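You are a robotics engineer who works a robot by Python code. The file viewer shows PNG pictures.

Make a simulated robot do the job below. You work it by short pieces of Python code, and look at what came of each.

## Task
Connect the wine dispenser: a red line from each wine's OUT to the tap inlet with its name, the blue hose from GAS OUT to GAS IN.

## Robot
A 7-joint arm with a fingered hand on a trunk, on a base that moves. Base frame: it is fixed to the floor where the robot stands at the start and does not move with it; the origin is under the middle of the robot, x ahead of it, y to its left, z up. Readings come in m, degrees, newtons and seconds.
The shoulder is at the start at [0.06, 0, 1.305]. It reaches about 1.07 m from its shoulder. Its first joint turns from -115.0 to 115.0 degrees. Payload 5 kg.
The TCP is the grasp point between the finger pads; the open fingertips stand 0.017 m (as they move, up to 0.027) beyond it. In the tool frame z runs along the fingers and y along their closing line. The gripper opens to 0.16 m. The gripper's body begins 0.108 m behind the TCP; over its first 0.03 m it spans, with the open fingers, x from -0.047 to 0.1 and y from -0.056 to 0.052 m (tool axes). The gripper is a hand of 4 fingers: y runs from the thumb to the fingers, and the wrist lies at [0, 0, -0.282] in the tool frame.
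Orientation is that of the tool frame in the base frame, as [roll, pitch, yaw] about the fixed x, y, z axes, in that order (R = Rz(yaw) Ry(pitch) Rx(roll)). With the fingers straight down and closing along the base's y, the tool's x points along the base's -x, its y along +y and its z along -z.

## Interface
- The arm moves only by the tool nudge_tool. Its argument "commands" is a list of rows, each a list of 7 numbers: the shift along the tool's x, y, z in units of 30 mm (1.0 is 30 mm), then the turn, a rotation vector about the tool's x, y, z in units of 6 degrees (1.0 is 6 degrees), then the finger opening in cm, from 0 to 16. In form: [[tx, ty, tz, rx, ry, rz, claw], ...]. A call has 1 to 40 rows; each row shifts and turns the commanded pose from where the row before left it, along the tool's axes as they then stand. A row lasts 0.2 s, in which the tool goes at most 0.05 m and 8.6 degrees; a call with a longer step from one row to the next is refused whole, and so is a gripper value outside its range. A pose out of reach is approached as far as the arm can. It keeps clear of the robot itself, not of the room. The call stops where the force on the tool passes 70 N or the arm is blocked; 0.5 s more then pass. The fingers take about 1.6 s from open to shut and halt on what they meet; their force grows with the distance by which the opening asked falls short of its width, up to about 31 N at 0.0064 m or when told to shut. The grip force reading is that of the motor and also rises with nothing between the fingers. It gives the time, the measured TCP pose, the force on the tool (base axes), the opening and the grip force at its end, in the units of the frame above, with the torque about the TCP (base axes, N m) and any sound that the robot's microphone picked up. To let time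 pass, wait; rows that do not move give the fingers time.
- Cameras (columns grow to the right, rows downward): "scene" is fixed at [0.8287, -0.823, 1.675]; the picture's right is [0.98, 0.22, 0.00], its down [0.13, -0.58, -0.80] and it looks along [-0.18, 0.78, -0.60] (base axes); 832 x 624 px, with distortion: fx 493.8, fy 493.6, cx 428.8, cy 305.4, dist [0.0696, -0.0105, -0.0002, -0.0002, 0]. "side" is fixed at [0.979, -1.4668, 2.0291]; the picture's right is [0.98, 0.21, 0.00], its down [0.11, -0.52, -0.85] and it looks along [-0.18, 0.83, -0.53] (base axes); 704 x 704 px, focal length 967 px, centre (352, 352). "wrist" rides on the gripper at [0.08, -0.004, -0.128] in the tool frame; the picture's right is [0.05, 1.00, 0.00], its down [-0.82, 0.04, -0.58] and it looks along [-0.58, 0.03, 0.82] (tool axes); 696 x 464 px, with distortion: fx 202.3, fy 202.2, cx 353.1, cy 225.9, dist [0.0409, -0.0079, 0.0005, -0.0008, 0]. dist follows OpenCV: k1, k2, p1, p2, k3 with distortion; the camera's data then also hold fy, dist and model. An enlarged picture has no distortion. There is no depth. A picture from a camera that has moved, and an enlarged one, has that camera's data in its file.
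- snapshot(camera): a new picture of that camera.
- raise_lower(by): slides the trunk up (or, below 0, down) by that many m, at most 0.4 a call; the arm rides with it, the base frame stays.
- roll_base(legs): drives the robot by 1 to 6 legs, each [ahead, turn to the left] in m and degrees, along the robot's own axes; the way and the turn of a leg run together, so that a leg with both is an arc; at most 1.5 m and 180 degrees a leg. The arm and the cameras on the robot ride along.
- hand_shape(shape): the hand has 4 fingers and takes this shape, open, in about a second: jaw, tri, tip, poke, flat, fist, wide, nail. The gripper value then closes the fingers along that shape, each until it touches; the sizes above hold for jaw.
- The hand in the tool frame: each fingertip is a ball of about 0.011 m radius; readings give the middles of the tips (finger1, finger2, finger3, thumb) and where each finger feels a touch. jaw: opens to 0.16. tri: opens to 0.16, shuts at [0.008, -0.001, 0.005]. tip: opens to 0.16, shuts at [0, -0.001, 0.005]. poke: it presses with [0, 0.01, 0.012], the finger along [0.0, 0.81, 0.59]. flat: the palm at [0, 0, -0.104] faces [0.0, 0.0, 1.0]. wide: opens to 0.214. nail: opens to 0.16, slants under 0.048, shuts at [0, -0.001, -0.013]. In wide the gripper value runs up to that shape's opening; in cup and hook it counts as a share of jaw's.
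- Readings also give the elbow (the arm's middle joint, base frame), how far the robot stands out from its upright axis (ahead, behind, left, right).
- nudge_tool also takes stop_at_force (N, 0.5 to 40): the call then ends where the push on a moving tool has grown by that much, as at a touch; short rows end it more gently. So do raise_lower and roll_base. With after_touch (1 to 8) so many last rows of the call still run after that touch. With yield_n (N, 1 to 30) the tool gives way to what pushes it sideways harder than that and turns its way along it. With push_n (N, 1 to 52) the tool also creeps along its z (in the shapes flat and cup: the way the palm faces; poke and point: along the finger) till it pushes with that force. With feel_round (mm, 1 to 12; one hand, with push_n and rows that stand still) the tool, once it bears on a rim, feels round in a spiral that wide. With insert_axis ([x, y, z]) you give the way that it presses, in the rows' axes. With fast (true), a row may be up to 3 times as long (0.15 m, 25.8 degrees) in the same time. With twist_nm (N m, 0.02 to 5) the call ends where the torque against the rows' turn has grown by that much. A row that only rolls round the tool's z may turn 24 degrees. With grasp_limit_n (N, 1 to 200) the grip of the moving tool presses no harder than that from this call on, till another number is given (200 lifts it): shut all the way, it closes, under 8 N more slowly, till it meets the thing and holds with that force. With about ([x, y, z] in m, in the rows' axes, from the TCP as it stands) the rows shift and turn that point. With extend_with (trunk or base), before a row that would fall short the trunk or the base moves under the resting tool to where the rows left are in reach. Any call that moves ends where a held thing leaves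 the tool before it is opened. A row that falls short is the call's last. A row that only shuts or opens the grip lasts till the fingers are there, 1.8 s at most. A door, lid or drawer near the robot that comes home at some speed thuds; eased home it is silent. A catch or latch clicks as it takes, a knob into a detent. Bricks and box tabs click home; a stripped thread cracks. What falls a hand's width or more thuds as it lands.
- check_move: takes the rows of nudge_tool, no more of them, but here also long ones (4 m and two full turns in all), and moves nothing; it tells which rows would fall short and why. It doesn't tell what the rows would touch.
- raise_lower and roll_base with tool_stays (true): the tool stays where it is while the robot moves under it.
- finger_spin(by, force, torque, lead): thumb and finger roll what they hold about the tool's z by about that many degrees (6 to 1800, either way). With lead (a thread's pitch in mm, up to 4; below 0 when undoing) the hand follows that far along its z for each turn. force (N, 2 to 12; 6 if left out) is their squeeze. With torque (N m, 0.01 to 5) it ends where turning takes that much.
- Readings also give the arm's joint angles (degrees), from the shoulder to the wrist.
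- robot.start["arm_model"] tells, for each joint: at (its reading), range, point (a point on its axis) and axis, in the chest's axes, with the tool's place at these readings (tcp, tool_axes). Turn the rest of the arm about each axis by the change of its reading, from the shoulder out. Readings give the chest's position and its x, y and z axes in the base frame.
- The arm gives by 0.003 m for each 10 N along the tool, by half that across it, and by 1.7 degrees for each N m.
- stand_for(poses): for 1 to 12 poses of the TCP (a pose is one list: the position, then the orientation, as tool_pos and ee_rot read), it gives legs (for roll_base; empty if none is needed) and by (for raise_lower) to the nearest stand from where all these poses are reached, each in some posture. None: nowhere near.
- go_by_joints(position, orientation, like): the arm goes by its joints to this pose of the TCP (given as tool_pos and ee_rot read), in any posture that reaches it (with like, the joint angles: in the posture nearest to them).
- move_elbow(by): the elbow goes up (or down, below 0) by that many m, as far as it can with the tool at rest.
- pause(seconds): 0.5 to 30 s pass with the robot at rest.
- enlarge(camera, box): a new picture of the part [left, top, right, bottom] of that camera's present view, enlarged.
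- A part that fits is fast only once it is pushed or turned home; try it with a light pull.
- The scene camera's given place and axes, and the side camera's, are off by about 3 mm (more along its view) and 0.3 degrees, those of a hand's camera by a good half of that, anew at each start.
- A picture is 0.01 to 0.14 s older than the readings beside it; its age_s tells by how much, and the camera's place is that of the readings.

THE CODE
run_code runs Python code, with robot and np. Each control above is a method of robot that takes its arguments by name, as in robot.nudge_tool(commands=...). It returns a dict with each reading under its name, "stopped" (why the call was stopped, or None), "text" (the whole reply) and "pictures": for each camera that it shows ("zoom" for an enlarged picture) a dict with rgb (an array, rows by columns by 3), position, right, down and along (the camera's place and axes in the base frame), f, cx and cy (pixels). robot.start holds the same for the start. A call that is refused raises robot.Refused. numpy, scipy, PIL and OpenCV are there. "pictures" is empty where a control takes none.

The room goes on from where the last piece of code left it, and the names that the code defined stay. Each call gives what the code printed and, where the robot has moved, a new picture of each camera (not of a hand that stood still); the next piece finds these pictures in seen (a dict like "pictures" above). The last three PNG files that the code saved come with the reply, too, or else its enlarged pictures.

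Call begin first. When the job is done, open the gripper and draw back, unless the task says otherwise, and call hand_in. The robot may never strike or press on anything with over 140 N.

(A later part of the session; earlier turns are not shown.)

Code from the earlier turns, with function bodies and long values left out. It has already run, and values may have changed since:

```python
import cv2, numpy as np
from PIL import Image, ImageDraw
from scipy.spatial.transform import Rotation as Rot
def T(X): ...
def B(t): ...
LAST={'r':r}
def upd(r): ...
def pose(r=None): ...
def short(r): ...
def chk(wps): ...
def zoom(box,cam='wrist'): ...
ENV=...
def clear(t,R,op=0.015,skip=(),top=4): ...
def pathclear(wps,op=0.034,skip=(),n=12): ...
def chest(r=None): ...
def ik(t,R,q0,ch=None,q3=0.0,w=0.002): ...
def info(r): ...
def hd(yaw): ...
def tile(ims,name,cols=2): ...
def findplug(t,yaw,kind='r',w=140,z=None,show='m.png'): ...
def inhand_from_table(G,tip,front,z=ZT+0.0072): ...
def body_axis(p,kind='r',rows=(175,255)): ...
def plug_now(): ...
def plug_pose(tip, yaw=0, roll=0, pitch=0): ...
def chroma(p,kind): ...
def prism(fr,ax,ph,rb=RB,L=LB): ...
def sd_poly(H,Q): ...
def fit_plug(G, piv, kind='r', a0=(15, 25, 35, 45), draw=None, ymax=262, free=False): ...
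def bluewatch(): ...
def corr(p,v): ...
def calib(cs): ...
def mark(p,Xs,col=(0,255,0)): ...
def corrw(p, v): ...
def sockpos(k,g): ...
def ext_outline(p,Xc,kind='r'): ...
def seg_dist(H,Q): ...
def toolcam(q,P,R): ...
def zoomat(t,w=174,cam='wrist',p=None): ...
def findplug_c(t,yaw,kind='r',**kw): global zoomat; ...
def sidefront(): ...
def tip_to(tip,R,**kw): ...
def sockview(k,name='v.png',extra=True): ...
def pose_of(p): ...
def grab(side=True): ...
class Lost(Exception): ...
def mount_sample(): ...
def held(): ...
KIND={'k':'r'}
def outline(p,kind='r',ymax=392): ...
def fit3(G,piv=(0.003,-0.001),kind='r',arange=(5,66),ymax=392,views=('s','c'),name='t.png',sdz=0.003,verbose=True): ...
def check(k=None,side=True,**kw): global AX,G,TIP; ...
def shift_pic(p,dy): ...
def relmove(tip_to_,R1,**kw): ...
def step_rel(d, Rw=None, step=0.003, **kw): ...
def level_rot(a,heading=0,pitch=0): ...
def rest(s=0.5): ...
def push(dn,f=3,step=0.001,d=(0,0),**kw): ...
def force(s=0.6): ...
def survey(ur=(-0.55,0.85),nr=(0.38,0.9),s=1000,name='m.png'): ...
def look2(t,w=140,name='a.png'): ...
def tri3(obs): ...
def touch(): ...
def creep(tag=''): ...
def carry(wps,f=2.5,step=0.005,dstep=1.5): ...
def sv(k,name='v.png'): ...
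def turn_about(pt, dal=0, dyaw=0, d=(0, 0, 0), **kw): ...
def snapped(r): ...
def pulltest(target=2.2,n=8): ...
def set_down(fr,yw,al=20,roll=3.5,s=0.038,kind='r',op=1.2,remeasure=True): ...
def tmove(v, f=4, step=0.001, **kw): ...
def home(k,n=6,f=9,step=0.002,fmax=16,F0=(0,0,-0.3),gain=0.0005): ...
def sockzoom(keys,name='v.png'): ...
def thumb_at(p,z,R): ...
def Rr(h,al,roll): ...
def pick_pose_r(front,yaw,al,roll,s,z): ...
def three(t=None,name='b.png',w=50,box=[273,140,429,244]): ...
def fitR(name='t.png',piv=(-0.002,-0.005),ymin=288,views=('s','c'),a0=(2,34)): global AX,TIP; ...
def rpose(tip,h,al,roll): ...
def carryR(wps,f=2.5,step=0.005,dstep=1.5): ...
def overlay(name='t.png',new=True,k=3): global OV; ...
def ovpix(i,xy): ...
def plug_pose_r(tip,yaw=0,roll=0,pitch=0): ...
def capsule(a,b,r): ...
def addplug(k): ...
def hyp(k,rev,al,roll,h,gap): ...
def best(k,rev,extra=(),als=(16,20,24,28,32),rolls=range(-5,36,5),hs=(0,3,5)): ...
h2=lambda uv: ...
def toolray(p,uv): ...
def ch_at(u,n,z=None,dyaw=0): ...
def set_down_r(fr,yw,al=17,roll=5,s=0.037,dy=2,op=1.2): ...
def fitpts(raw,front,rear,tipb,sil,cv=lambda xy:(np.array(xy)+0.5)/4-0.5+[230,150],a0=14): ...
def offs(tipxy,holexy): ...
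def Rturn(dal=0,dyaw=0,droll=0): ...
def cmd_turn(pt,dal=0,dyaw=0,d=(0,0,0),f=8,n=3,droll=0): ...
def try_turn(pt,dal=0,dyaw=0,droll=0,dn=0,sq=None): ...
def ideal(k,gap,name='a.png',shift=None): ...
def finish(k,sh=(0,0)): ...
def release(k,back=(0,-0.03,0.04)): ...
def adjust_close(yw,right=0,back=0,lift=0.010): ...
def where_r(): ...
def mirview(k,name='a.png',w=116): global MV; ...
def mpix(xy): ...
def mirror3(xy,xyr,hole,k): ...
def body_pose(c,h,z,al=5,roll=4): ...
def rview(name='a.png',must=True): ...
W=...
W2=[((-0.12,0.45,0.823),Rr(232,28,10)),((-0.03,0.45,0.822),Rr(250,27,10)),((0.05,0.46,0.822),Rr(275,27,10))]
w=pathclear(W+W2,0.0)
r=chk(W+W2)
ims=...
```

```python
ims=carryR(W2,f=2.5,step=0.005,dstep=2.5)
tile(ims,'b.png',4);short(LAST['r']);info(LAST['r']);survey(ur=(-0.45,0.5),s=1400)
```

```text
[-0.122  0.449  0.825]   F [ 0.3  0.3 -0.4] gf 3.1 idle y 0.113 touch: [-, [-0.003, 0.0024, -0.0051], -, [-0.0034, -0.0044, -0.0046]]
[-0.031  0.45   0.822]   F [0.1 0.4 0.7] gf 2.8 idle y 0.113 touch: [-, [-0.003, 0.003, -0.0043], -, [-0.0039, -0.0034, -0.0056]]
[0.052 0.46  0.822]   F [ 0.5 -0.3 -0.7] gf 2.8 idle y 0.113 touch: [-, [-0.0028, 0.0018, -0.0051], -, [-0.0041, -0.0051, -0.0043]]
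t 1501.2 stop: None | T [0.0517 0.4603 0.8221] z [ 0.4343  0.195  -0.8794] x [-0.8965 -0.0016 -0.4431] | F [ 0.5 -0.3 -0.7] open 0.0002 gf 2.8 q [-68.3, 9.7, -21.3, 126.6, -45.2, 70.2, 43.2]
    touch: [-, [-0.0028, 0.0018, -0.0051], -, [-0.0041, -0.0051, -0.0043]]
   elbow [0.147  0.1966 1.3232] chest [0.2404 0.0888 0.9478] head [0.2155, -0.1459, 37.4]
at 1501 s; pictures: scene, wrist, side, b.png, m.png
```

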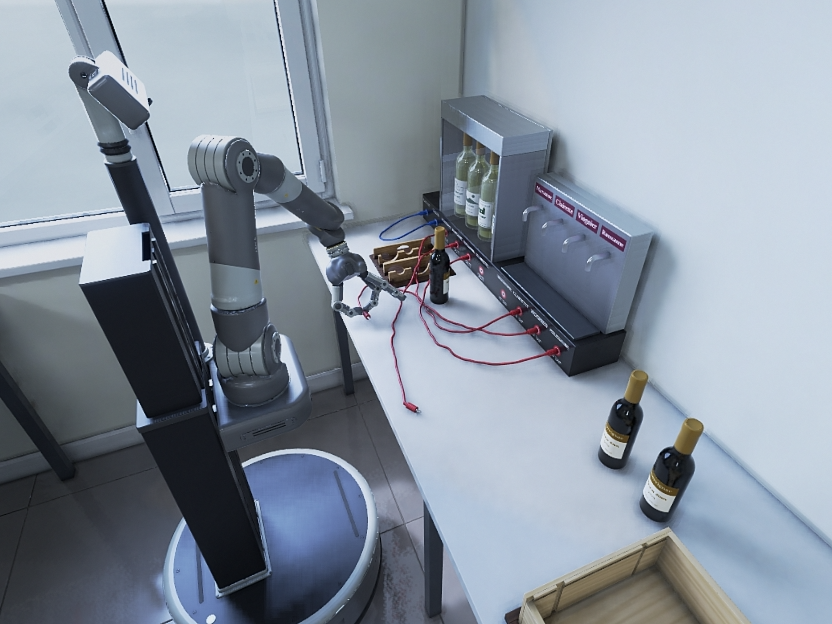

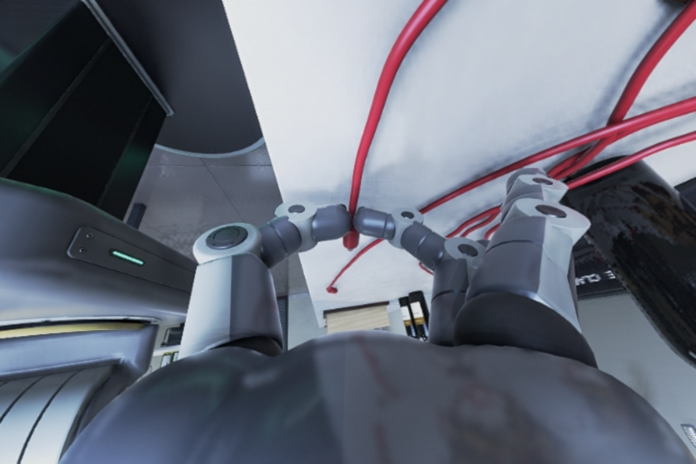

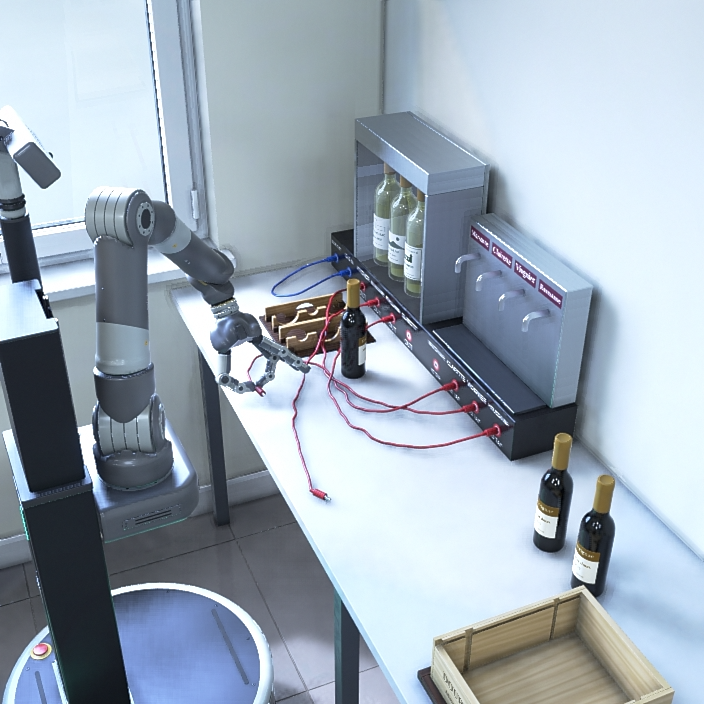

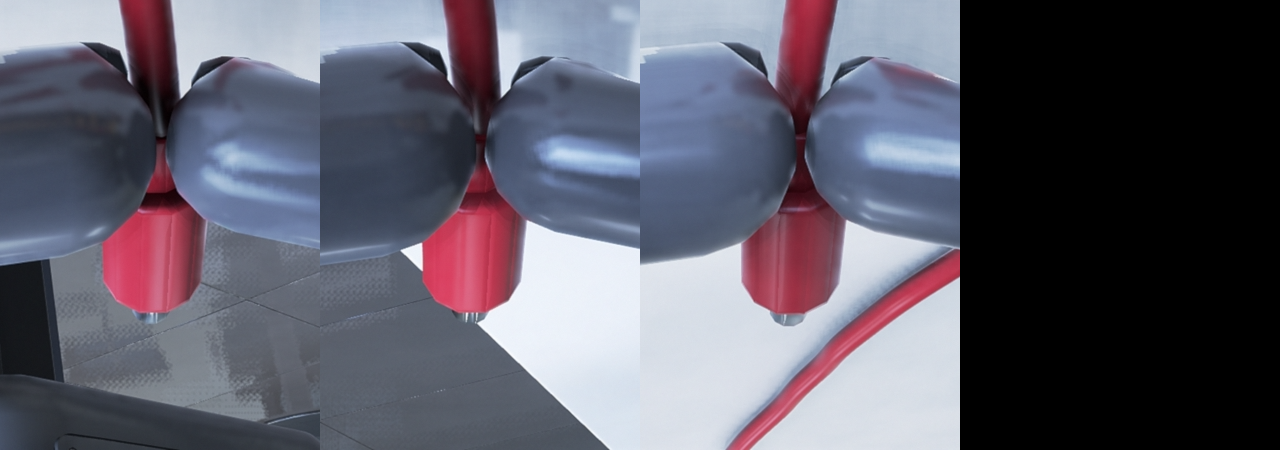

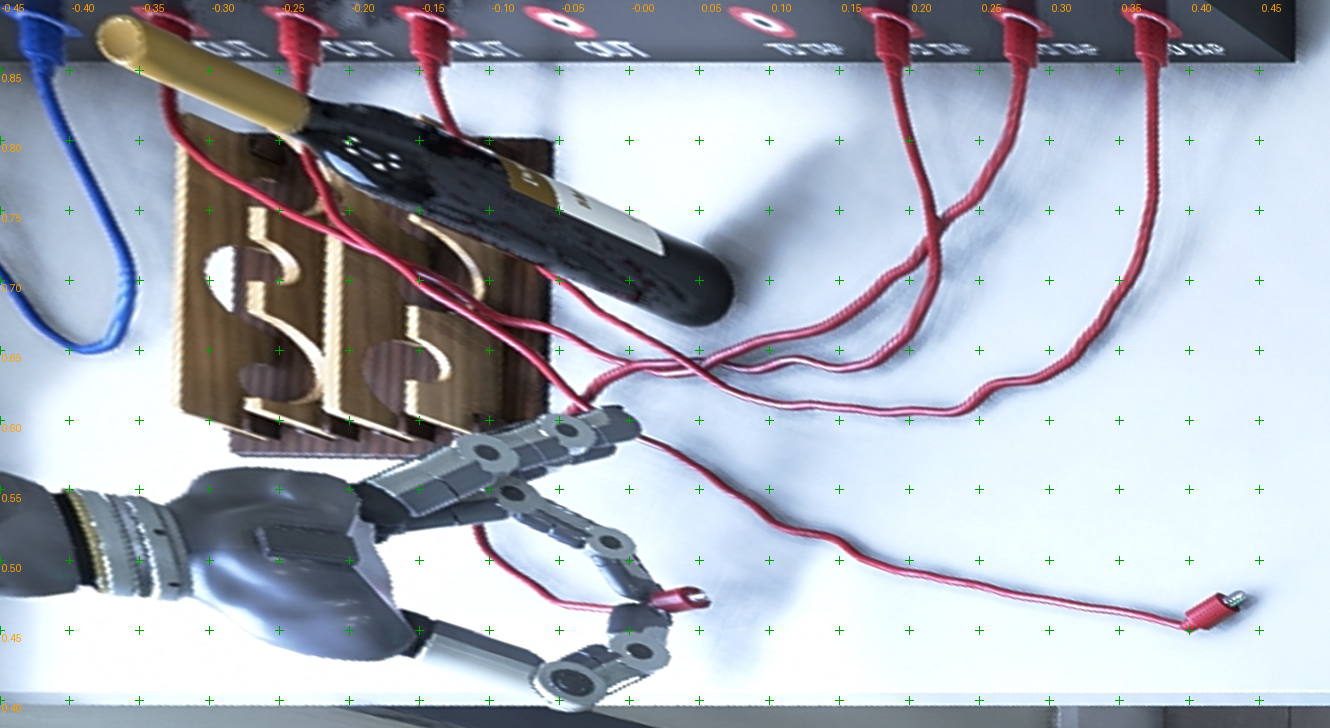

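```python
a_=np.radians(18.5);AX=np.array([-np.cos(a_),-0.0,np.sin(a_)]);TIP=np.array([-0.0492,-0.0007,0.0140])
def gp_pose(g,h,roll,pitch):
    a=hd(h)*np.cos(np.radians(pitch))+np.array([0,0,np.sin(np.radians(pitch))])
    return plug_pose_r(np.array(g)+a*0.0503,h,roll,pitch)
ENV['cabCT1']=capsule(np.array([0.2317,0.825,0.837]),np.array([0.228,0.775,0.820]),0.0035)
ENV['cabCT2']=capsule(np.array([0.228,0.775,0.820]),np.array([0.222,0.72,0.808]),0.0035)
ENV['cabVT']=capsule(np.array([0.3217,0.825,0.837]),np.array([0.27,0.765,0.812]),0.0035)
ENV['cabRO']=capsule(np.array([-0.0886,0.825,0.837]),np.array([-0.06,0.74,0.815]),0.0035)
k='CO'
NOM=[((0.12,0.49,0.829),-60,12,10),((0.18,0.55,0.833),-35,14,12),((0.21,0.62,0.837),-15,18,14),((0.205,0.69,0.846),0,26,15),((0.18,0.75,0.856),10,35,15),((0.135,0.785,0.858),16,42,12),((0.085,0.798,0.852),16,46,8),((0.04,0.801,0.844),12,48,3),((0.007,0.801,0.839),6,48,-1)]
for x in NOM: print(x,clear(*gp_pose(*x),0.0,top=3))
W=[gp_pose(*x) for x in NOM];pathclear(W,0.0);chk(W)
q=np.array(LAST['r']['joint angles'],float)
for w in W:
    q,e=ik(w[0],w[1],q);print(q.round(),round(e,4))
```

```text
((0.12, 0.49, 0.829), -60, 12, 10) [(22.8, 'table', 'thumb'), (71.0, 'bottle', 'f3'), (90.7, 'plate', 'f1')]
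((0.18, 0.55, 0.833), -35, 14, 12) [(25.1, 'table', 'thumb'), (54.1, 'bottle', 'f3'), (125.0, 'plate', 'f1')]
((0.21, 0.62, 0.837), -15, 18, 14) [(26.1, 'table', 'thumb'), (41.5, 'bottle', 'f3'), (99.8, 'cabCT2', 'f2')]
((0.205, 0.69, 0.846), 0, 26, 15) [(28.7, 'bottle', 'f3'), (29.6, 'table', 'thumb'), (37.3, 'cabCT2', 'thumb')]
((0.18, 0.75, 0.856), 10, 35, 15) [(13.6, 'bottle', 'f1'), (13.9, 'cabCT2', 'thumb'), (18.3, 'cabCT1', 'thumb')]
((0.135, 0.785, 0.858), 16, 42, 12) [(-9.2, 'bottle', 'f1'), (9.1, 'cabCT1', 'thumb'), (17.7, 'cabCT2', 'thumb')]
((0.085, 0.798, 0.852), 16, 46, 8) [(-1.0, 'bottle', 'f1'), (22.8, 'table', 'thumb'), (34.0, 'panel', 'palm')]
((0.04, 0.801, 0.844), 12, 48, 3) [(7.9, 'bottle', 'f1'), (13.9, 'table', 'thumb'), (30.3, 'panel', 'palm')]
((0.007, 0.801, 0.839), 6, 48, -1) [(7.5, 'bottle', 'f1'), (9.4, 'table', 'thumb'), (25.9, 'cab', 'f3')]
clear [(19.7, 'table', 'thumb'), (22.8, 'table', 'thumb'), (25.1, 'table', 'thumb'), (26.1, 'table', 'thumb'), (13.6, 'bottle', 'f1'), (-9.2, 'bottle', 'f1'), (-12.4, 'bottle', 'f1'), (-1.0, 'bottle', 'f1'), (7.5, 'bottle', 'f1')]
would fall short: row 4, 5, 8, 9, 10, 11, 12 (row 4: joint 4 at its end (1 is at the shoulder); short by 0.031 m and 9.0 degrees; another posture of the arm reaches the last pose; with extend_with the robot looks for a place from which the rows are in reach)
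fingertips at the last pose, as now bent (base frame): [[0.581, 0.5, 0.917], [0.653, 0.457, 0.851], [0.634, 0.527, 0.928], [0.664, 0.442, 0.836]]
[-40.  -3.   0. 142. -59.  53.  33.] 0.0
[-17.  -9.   0. 148. -61.  22.   9.] 0.0
[   4.   -2.    0.  142. -109.  -12.   42.] 0.0
[ 14.  11.   0. 128. -98. -38.  29.] 0.0
[ 15.  23.   0. 111. -98. -58.  36.] 0.0
[ 12.  33.   0.  97. -98. -71.  48.] 0.0
[  8.  36.   0.  92. -97. -73.  56.] 0.0
[  3.  37.   0.  92. -97. -68.  63.] 0.0
[ -1.  36.   0.  94. -98. -61.  68.] 0.0
at 1501 s; pictures: scene, wrist, side
```

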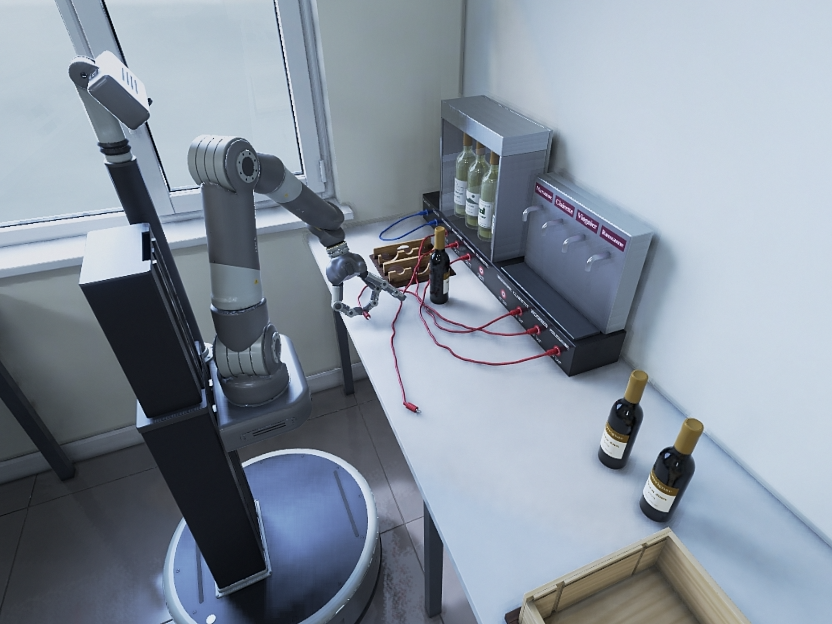

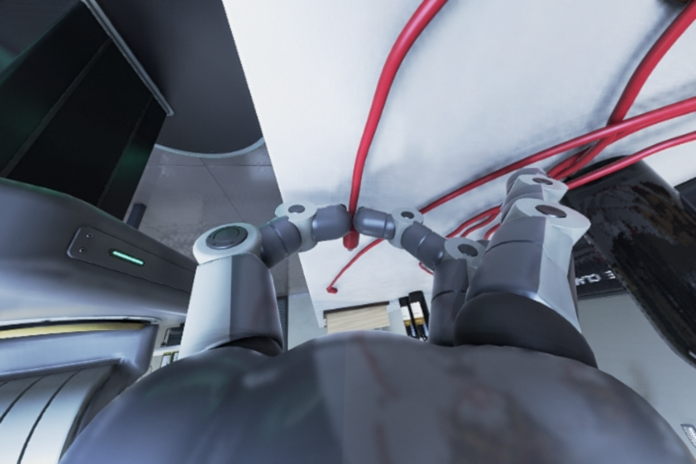

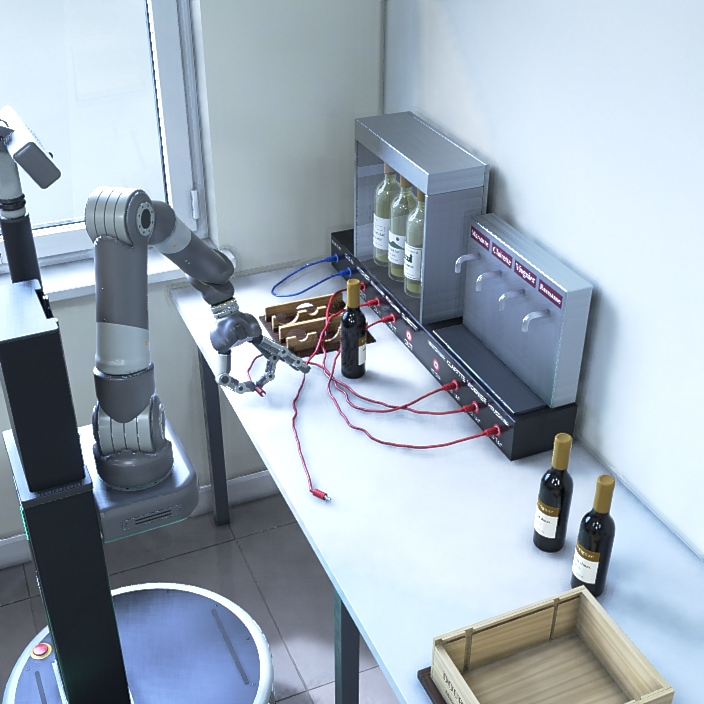

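```python
import itertools
res={}
for u,ns in ((0.18,(0.76,0.775,0.79)),(0.155,(0.785,0.80)),(0.13,(0.795,0.802)),(0.105,(0.802,)),(0.08,(0.802,)),(0.055,(0.802,)),(0.03,(0.802,))):
    out=[]
    for n,z,h,roll,pitch in itertools.product(ns,(0.838,0.846,0.854),(0,5,10),(20,28,36,42,48),(0,5,10)):
        c=clear(*gp_pose((u,n,z),h,roll,pitch),0.0,top=1)[0]
        out.append((min(c[0],13)-(z-0.838)*150+pitch*0.15+h*0.05,c,n,z,h,roll,pitch))
    out.sort(key=lambda x:-x[0]);print(u)
    for o in out[:4]: print('    ',o[1:])
```

```text
0.18
     ((13.5, 'cabCT1', 'thumb'), 0.79, 0.854, 5, 20, 10)
     ((13.7, 'cabCT1', 'thumb'), 0.775, 0.854, 0, 28, 10)
     ((14.6, 'cabCT1', 'thumb'), 0.79, 0.854, 0, 20, 10)
     ((12.4, 'cabCT1', 'thumb'), 0.79, 0.854, 10, 20, 10)
0.155
     ((12.5, 'cabCT1', 'thumb'), 0.8, 0.838, 0, 20, 10)
     ((13.9, 'bottle', 'f1'), 0.785, 0.838, 0, 20, 5)
     ((13.1, 'cabCT1', 'thumb'), 0.8, 0.838, 0, 20, 5)
     ((17.0, 'cabCT1', 'thumb'), 0.8, 0.846, 5, 20, 10)
0.13
     ((13.1, 'cabCT1', 'thumb'), 0.802, 0.838, 5, 28, 10)
     ((12.9, 'bottle', 'f1'), 0.802, 0.838, 5, 20, 10)
     ((16.7, 'bottle', 'f1'), 0.802, 0.838, 0, 20, 10)
     ((15.6, 'cabCT1', 'thumb'), 0.802, 0.838, 0, 28, 10)
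0.105
     ((13.9, 'bottle', 'f1'), 0.802, 0.838, 5, 36, 5)
     ((13.9, 'bottle', 'f1'), 0.802, 0.838, 0, 28, 5)
     ((15.7, 'table', 'thumb'), 0.802, 0.838, 0, 36, 5)
     ((15.4, 'bottle', 'f1'), 0.802, 0.838, 10, 36, 0)
0.08
     ((14.1, 'bottle', 'f1'), 0.802, 0.838, 5, 36, 0)
     ((15.5, 'bottle', 'f1'), 0.802, 0.838, 0, 36, 0)
     ((12.2, 'bottle', 'f1'), 0.802, 0.838, 10, 36, 0)
     ((12.2, 'table', 'thumb'), 0.802, 0.838, 10, 42, 0)
0.055
     ((12.2, 'bottle', 'f1'), 0.802, 0.838, 5, 42, 0)
     ((11.9, 'bottle', 'f1'), 0.802, 0.838, 10, 42, 0)
     ((14.0, 'bottle', 'f1'), 0.802, 0.846, 10, 48, 0)
     ((14.1, 'bottle', 'f1'), 0.802, 0.846, 5, 48, 0)
0.03
     ((11.8, 'bottle', 'f1'), 0.802, 0.846, 10, 48, 0)
     ((9.7, 'bottle', 'f1'), 0.802, 0.838, 10, 42, 0)
     ((11.8, 'bottle', 'f1'), 0.802, 0.854, 10, 48, 0)
     ((9.7, 'bottle', 'f1'), 0.802, 0.846, 10, 42, 0)
at 1501 s; pictures: none, as the robot has not moved
```

```python
NOM=[((0.12,0.49,0.829),-60,12,10),((0.18,0.55,0.833),-35,12,11),((0.21,0.62,0.836),-15,13,12),((0.205,0.69,0.842),-3,15,13),((0.19,0.75,0.85),0,18,12),((0.17,0.785,0.85),2,20,10),((0.135,0.80,0.843),3,25,8),((0.105,0.802,0.84),4,35,4),((0.08,0.802,0.839),6,39,0),((0.055,0.802,0.84),8,44,0),((0.03,0.802,0.84),8,46,0),((0.008,0.802,0.839),7,47,0)]
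W=[gp_pose(*x) for x in NOM];pathclear(W,0.0)
cp,cR=chest()
for du,dn in ((0,-0.08),(0,-0.12)):
    ch=(cp+B(np.array([du,dn,0])),cR);q=np.array(LAST['r']['joint angles'],float);print(du,dn)
    P,R=pose();prev=(T(P),R)
    for w in [prev]+W:
        rv=Rot.from_matrix(prev[1].T@w[1]).as_rotvec()
        for f in np.linspace(0.2,1,5): q,e=ik(prev[0]*(1-f)+w[0]*f,prev[1]@Rot.from_rotvec(rv*f).as_matrix(),q,ch)
        prev=w;print('   ',q.round(),round(e,4))
print(T(cR[:,0]))
```

```text
clear [(19.7, 'table', 'thumb'), (22.8, 'table', 'thumb'), (26.6, 'table', 'thumb'), (21.3, 'bottle', 'f3'), (2.8, 'bottle', 'f1'), (3.4, 'bottle', 'f1'), (13.5, 'bottle', 'f1'), (15.2, 'bottle', 'f1'), (14.7, 'bottle', 'f1'), (12.7, 'bottle', 'f1'), (10.6, 'bottle', 'f1'), (7.6, 'bottle', 'f1')]
0 -0.08
    [-41.  16.   0. 117. -51.  71.  39.] 0.0
    [-32.   5.   0. 132. -59.  49.  27.] 0.0
    [-13.   2.   0. 135. -53.  23.  -3.] 0.0
    [  1.   9.   0. 127.  15.  14. -94.] 0.0
    [   5.   18.    0.  114.   37.   25. -133.] 0.0
    [   5.   26.    0.  101.   32.   34. -133.] 0.0
    [   5.   31.    0.   91.   28.   41. -131.] 0.0
    [   3.   36.    0.   86.   30.   47. -133.] 0.0
    [   4.   40.    0.   80.   34.   58. -137.] 0.0
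    [   3.   44.    0.   75.   32.   65. -136.] 0.0
    [   3.   46.    0.   73.   36.   69. -140.] 0.0
    [   1.   47.    0.   73.   38.   69. -139.] 0.0
    [  -0.   47.    0.   74.   41.   66. -138.] 0.0
0 -0.12
    [-37.  19.   0. 112. -52.  72.  36.] 0.0
    [-29.   9.   0. 126. -59.  48.  24.] 0.0
    [-12.   7.   0. 129. -50.  23.  -8.] 0.0
    [  1.  14.   0. 121.  12.  16. -92.] 0.0
    [   5.   22.    0.  107.   32.   27. -128.] 0.0
    [   5.   31.    0.   93.   28.   37. -130.] 0.0
    [   4.   37.    0.   82.   24.   45. -128.] 0.0
    [   3.   42.    0.   75.   25.   51. -129.] 0.0
    [   4.   47.    0.   69.   30.   62. -134.] 0.0
    [   3.   51.    0.   63.   28.   70. -132.] 0.0
    [   3.   53.    0.   60.   32.   73. -136.] 0.0
    [   1.   54.    0.   60.   34.   73. -135.] 0.0
    [  -0.   53.    0.   61.   37.   70. -134.] 0.0
[-0.0348  0.9994  0.    ]
at 1501 s; pictures: none, as the robot has not moved
```

```python
P0=T(pose()[0])
r=upd(robot.roll_base(legs=[[-0.10,0]],tool_stays=True));short(r);info(r);print('tool moved',T(pose()[0])-P0)
im=rview()
NOM[3]=((0.215,0.69,0.843),-3,15,13);NOM[4]=((0.205,0.752,0.852),0,18,12);NOM[5]=((0.178,0.79,0.852),1,20,9)
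W=[gp_pose(*x) for x in NOM];pathclear(W,0.0);chk(W);im.save('b.png')
```

```text
t 1503.7 stop: None | T [0.0507 0.463  0.8213] z [ 0.4363  0.1925 -0.879 ] x [-0.8957 -0.     -0.4446] | F [-0.1 -0.4 -0.4] open 0.0002 gf 3.4 q [-59.5, 19.3, -23.3, 114.0, -42.4, 68.3, 31.9]
    touch: [-, [-0.0025, 0.0018, -0.0047], -, [-0.0052, -0.0048, -0.0045]]
   elbow [0.1066 0.141  1.3006] chest [ 0.2435 -0.0089  0.9484] head [0.1351, -0.2054, 37.4]
tool moved [-0.001   0.0028 -0.0008]
   F [-0.1 -0.4 -0.4] gf 3.4 idle y 0.113 touch: [-, [-0.0025, 0.0018, -0.0047], -, [-0.0052, -0.0048, -0.0045]]
clear [(18.9, 'table', 'thumb'), (22.8, 'table', 'thumb'), (26.6, 'table', 'thumb'), (28.8, 'table', 'thumb'), (17.0, 'bottle', 'f1'), (13.3, 'cabCT1', 'thumb'), (13.3, 'cabCT1', 'thumb'), (15.2, 'bottle', 'f1'), (14.7, 'bottle', 'f1'), (12.7, 'bottle', 'f1'), (10.6, 'bottle', 'f1'), (7.6, 'bottle', 'f1')]
every row is in reach
fingertips at the last pose, as now bent (base frame): [[0.58, 0.498, 0.917], [0.654, 0.456, 0.853], [0.632, 0.526, 0.929], [0.666, 0.442, 0.837]]
at 1504 s; pictures: scene, wrist, side, b.png
```

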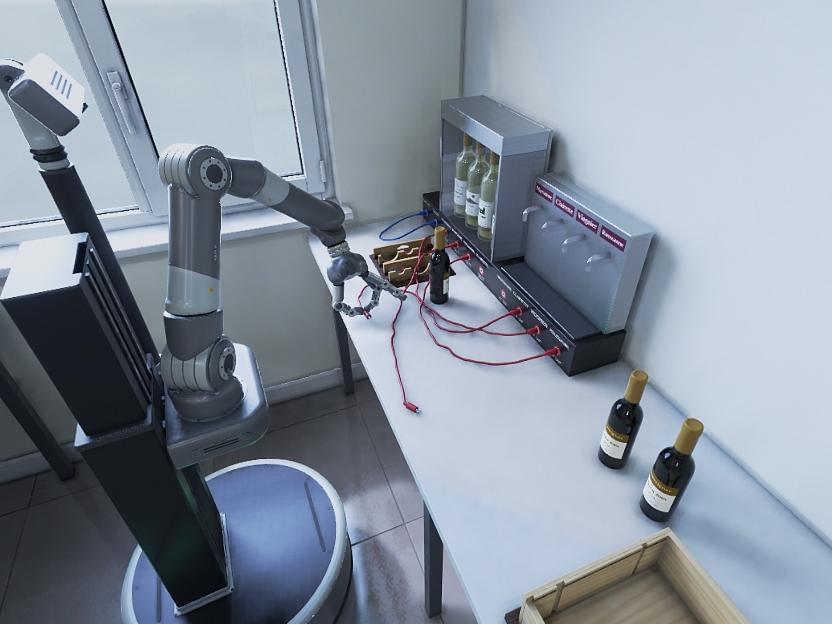

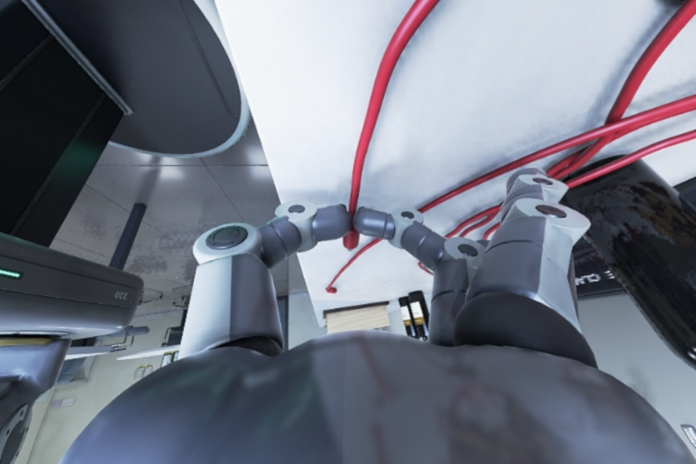

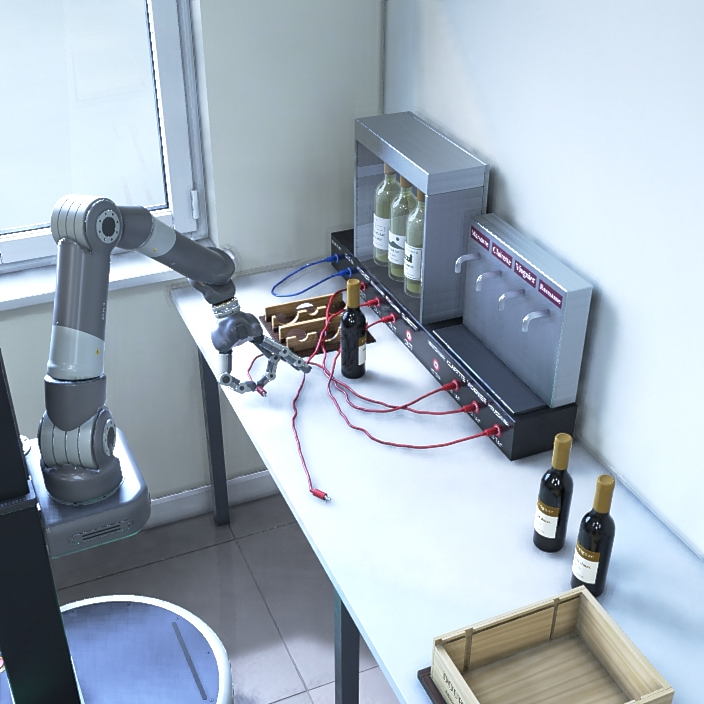

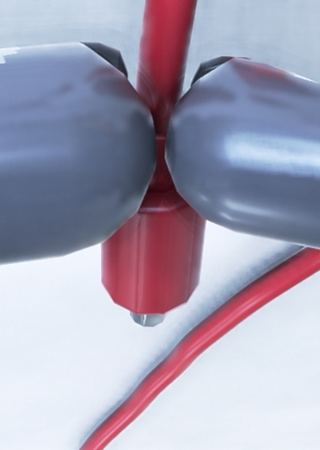

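```python
NOM[1]=((0.18,0.545,0.833),-42,12,11);NOM[2]=((0.212,0.615,0.836),-25,13,12)
W=[gp_pose(*x) for x in NOM];w=pathclear(W[:3],0.0)
ims=carryR(W[:3],f=2.5,step=0.004,dstep=1.5)
tile(ims,'b.png',4);short(LAST['r']);info(LAST['r']);survey(ur=(-0.35,0.5),s=1500)
```

```text
clear [(18.9, 'table', 'thumb'), (22.8, 'table', 'thumb'), (26.6, 'table', 'thumb')]
[0.119 0.491 0.826]   F [ 0.3 -0.3 -0.5] gf 2.9 idle y 0.113 touch: [-, [-0.0039, 0.0014, -0.0051], -, [-0.006, -0.005, -0.0031]]
[0.18  0.544 0.833]   F [ 0.3  0.3 -1.3] gf 3.2 idle y 0.113 touch: [-, [-0.0028, 0.0028, -0.0053], -, [-0.0062, -0.0051, -0.0032]]
[0.211 0.615 0.832]   F [-0.3  0.4 -0.9] gf 3.1 idle y 0.113 touch: [-, [-0.0032, 0.0015, -0.0045], -, [-0.0064, -0.0049, -0.0036]]
t 1517.1 stop: None | T [0.2109 0.6154 0.8317] z [ 0.0175  0.5394 -0.8419] x [-0.4339 -0.7545 -0.4924] | F [-0.3  0.4 -0.9] open 0.0 gf 3.1 q [-11.9, 10.7, -9.3, 124.8, -13.5, 14.2, -53.3]
    touch: [-, [-0.0032, 0.0015, -0.0045], -, [-0.0064, -0.0049, -0.0036]]
   elbow [0.2227 0.1613 1.3203] chest [ 0.2436 -0.0086  0.9484] head [0.1352, -0.2053, 37.4]
at 1517 s; pictures: scene, wrist, side, b.png, m.png
```

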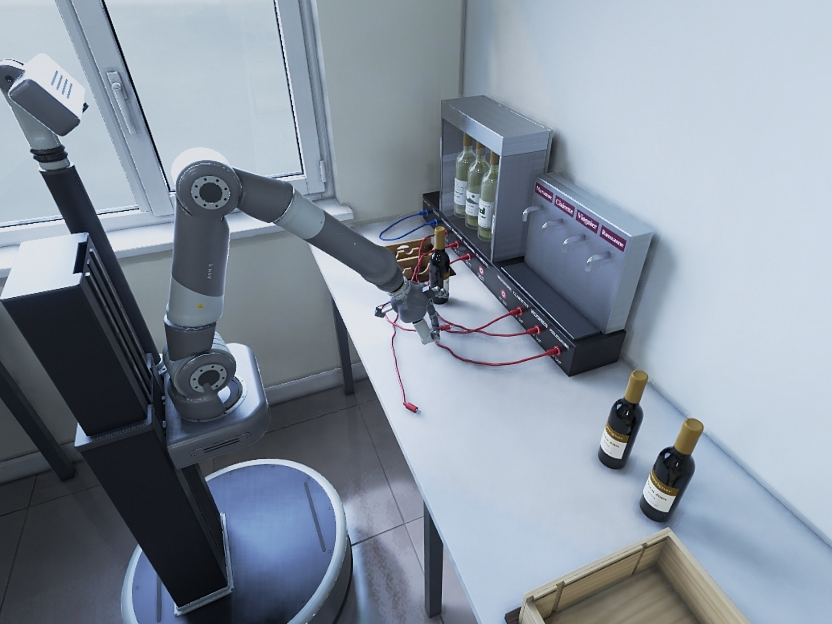

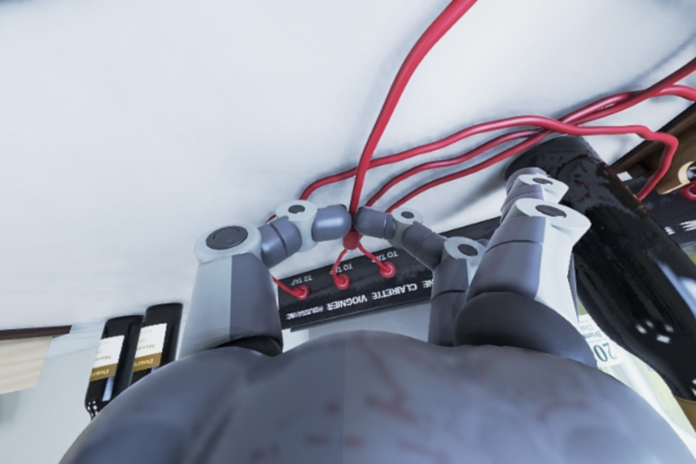

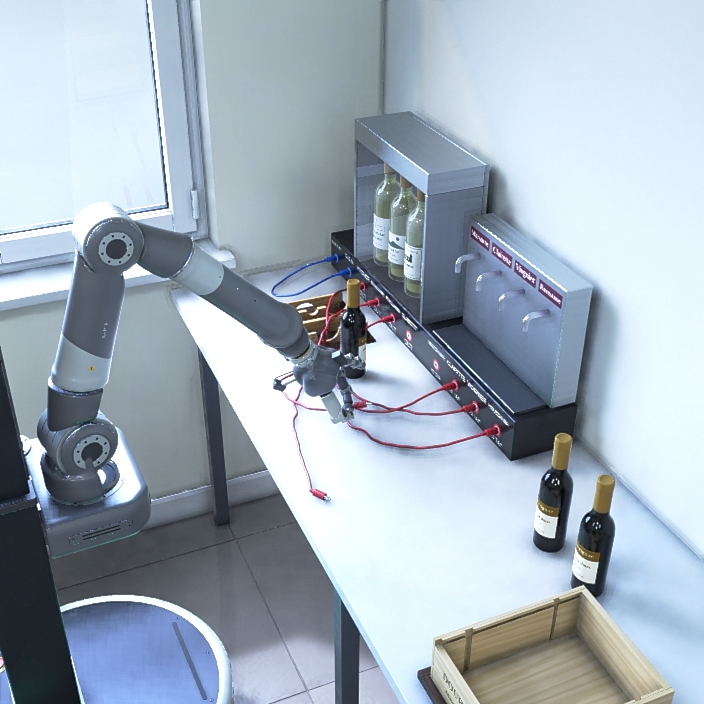

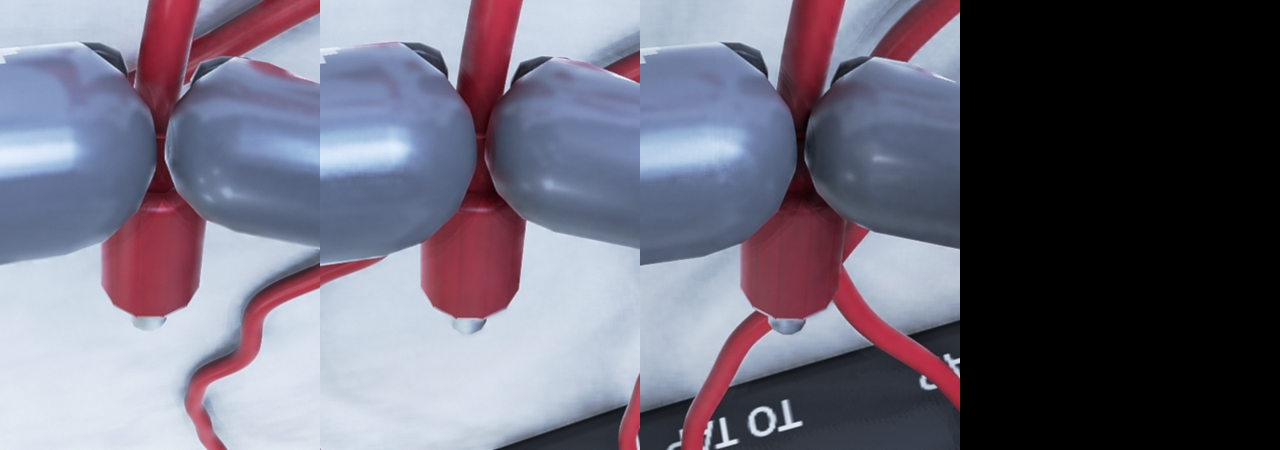

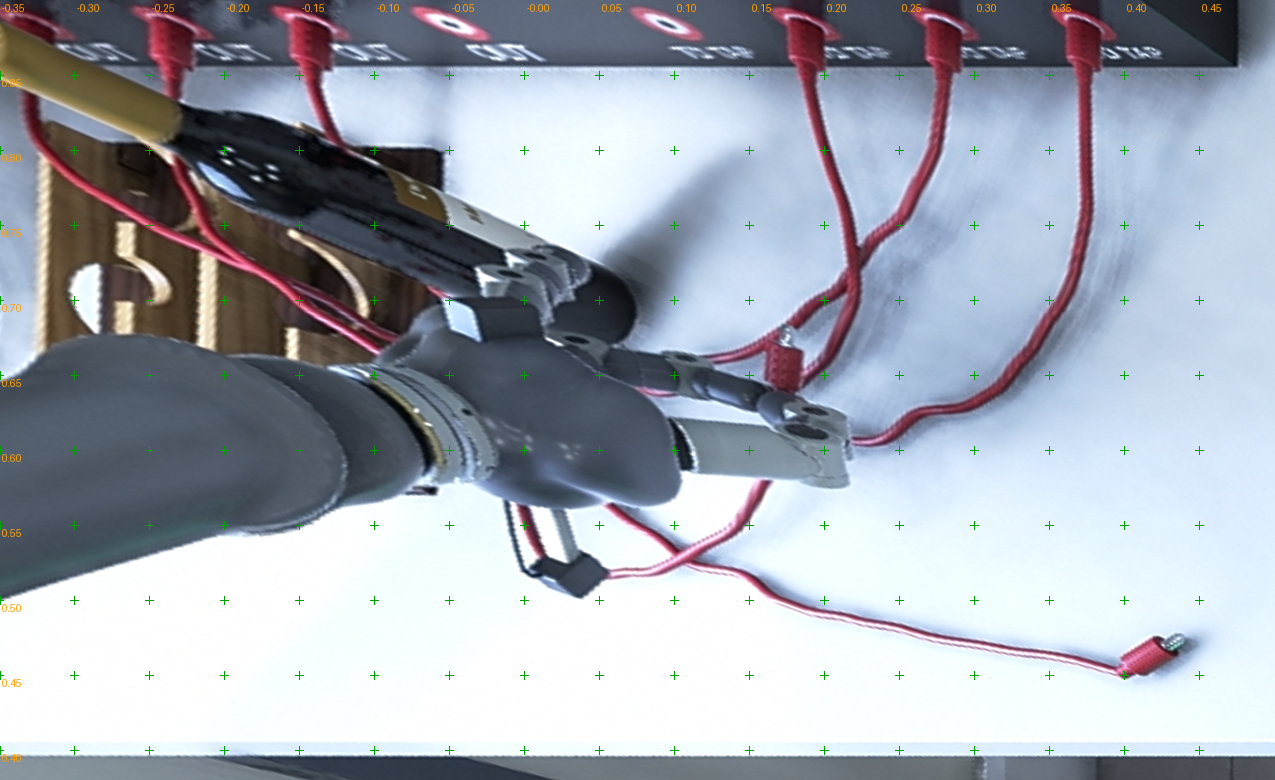

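```python
NOM[3]=((0.215,0.69,0.843),-17,15,13);NOM[4]=((0.203,0.752,0.852),-11,18,13);NOM[5]=((0.176,0.79,0.852),-6,20,11)
W=[gp_pose(*x) for x in NOM];w=pathclear(W[3:],0.0);r=chk(W[3:])
if min(w[:3])[0]>8 and 'every row' in r['text']:
    ims=carryR(W[3:6],f=2.5,step=0.004,dstep=1.5)
    tile(ims,'b.png',4);short(LAST['r']);info(LAST['r']);survey(ur=(-0.35,0.5),s=1500)
```

```text
clear [(18.6, 'bottle', 'f1'), (15.1, 'bottle', 'f1'), (15.6, 'cabCT1', 'thumb'), (15.6, 'cabCT1', 'thumb'), (15.2, 'bottle', 'f1'), (14.7, 'bottle', 'f1'), (12.7, 'bottle', 'f1'), (10.6, 'bottle', 'f1'), (7.6, 'bottle', 'f1')]
every row is in reach
fingertips at the last pose, as now bent (base frame): [[0.58, 0.499, 0.918], [0.654, 0.457, 0.854], [0.631, 0.527, 0.93], [0.666, 0.443, 0.839]]
[0.213 0.69  0.844]   F [-1.1 -1.   0.6] gf 2.8 idle y 0.113 touch: [-, [-0.0028, 0.0011, -0.0035], -, [-0.0067, -0.0048, -0.0028]]
[0.2   0.752 0.848]   F [0.1 0.4 0.5] gf 2.5 idle y 0.113 touch: [-, [-0.0024, 0.0018, -0.004], -, [-0.0063, -0.0047, -0.0025]]
[0.176 0.789 0.851]   F [-0.2 -0.5 -0.5] gf 3.0 idle y 0.113 touch: [-, [-0.0041, 0.0023, -0.0042], -, [-0.0056, -0.0052, -0.0032]]
t 1527.9 stop: None | T [0.1762 0.7891 0.8511] z [-0.2754  0.5114 -0.814 ] x [-0.1936 -0.8589 -0.4741] | F [-0.2 -0.5 -0.5] open 0.0 gf 3.0 q [19.9, 34.1, 23.5, 89.9, 1.0, 31.5, -99.7]
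    touch: [-, [-0.0041, 0.0023, -0.0042], -, [-0.0056, -0.0052, -0.0032]]
   elbow [0.3009 0.2917 1.2484] chest [ 0.2435 -0.0087  0.9487] head [0.1352, -0.2053, 37.4]
at 1528 s; pictures: scene, wrist, side, b.png, m.png
```

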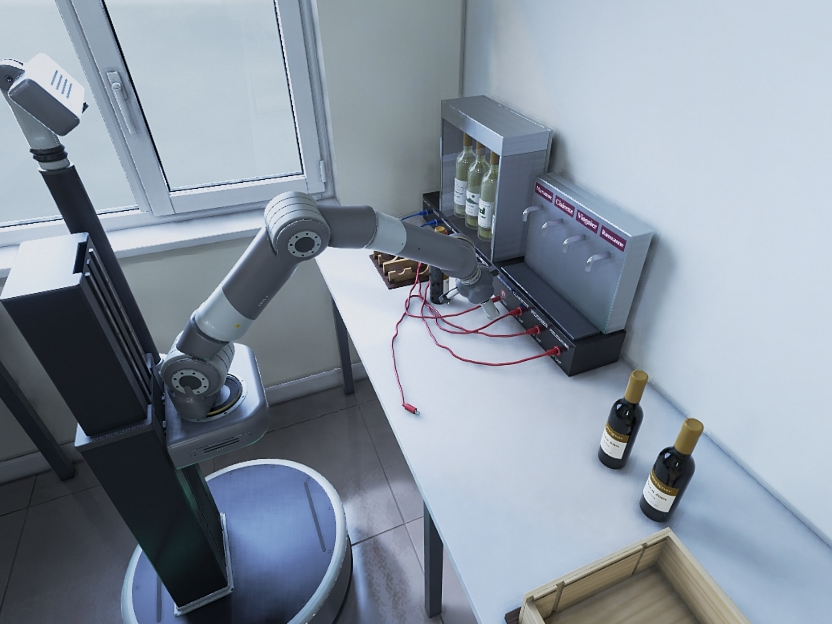

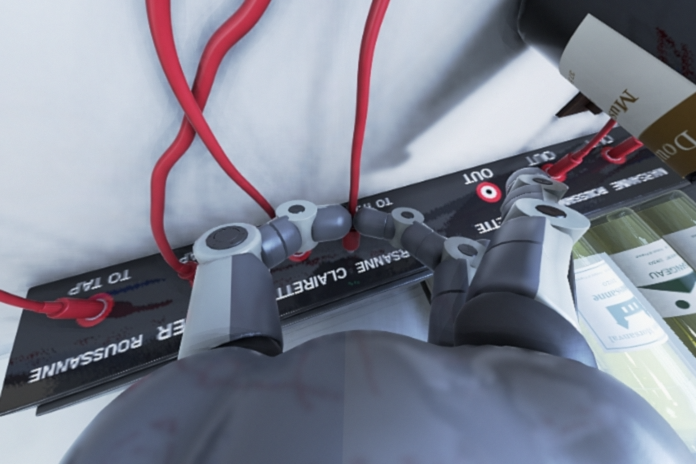

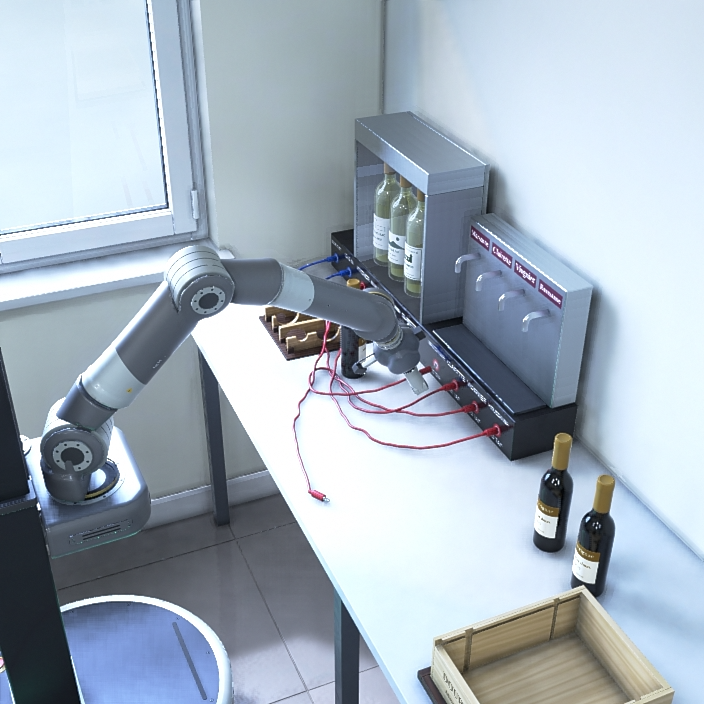

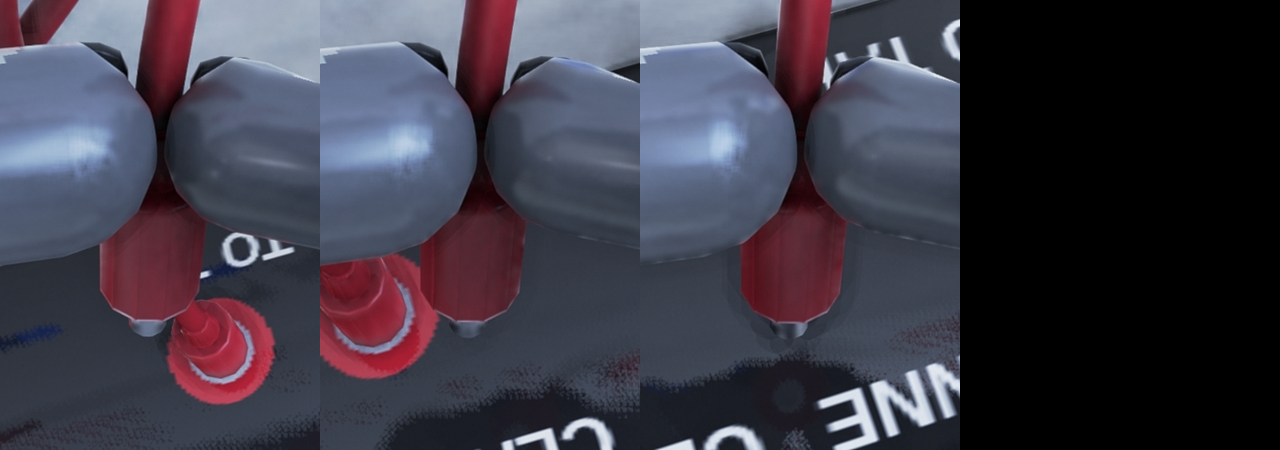

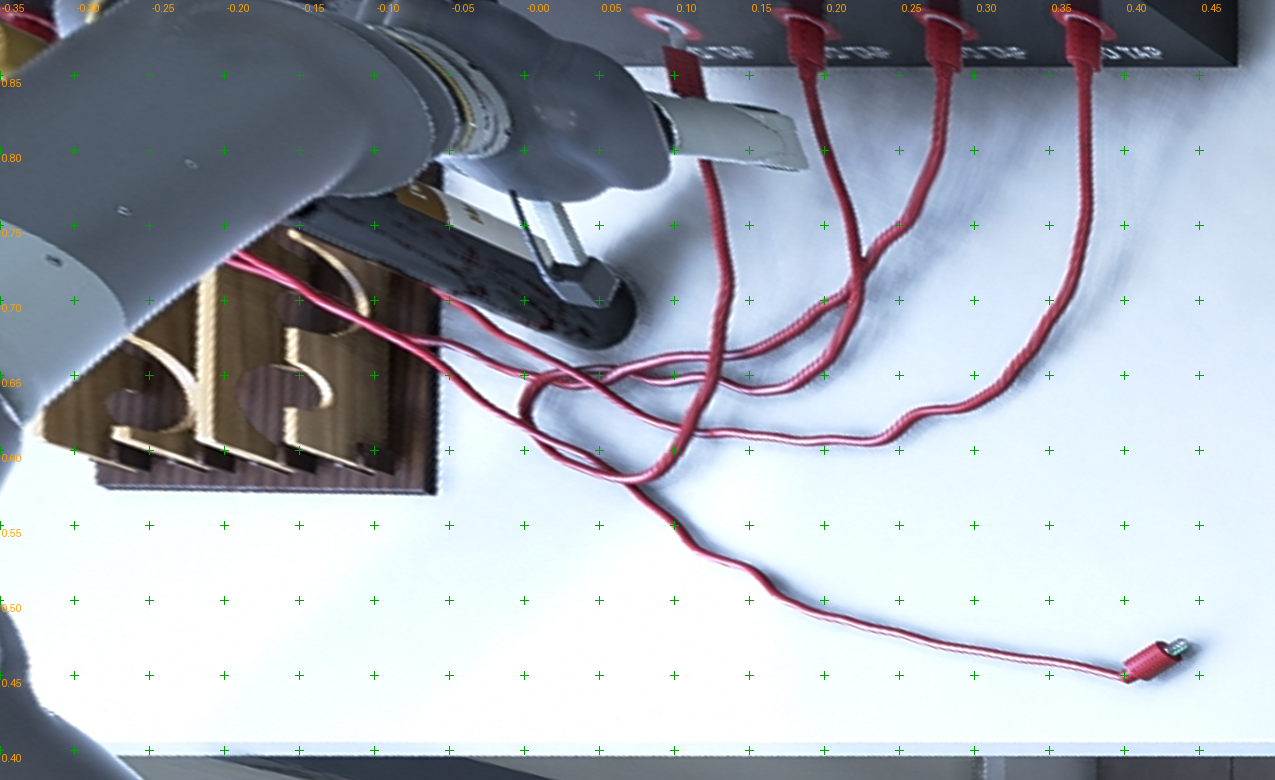

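```python
rest();overlay()
```

```text
at 1528 s; pictures: scene, wrist, side, t.png
```

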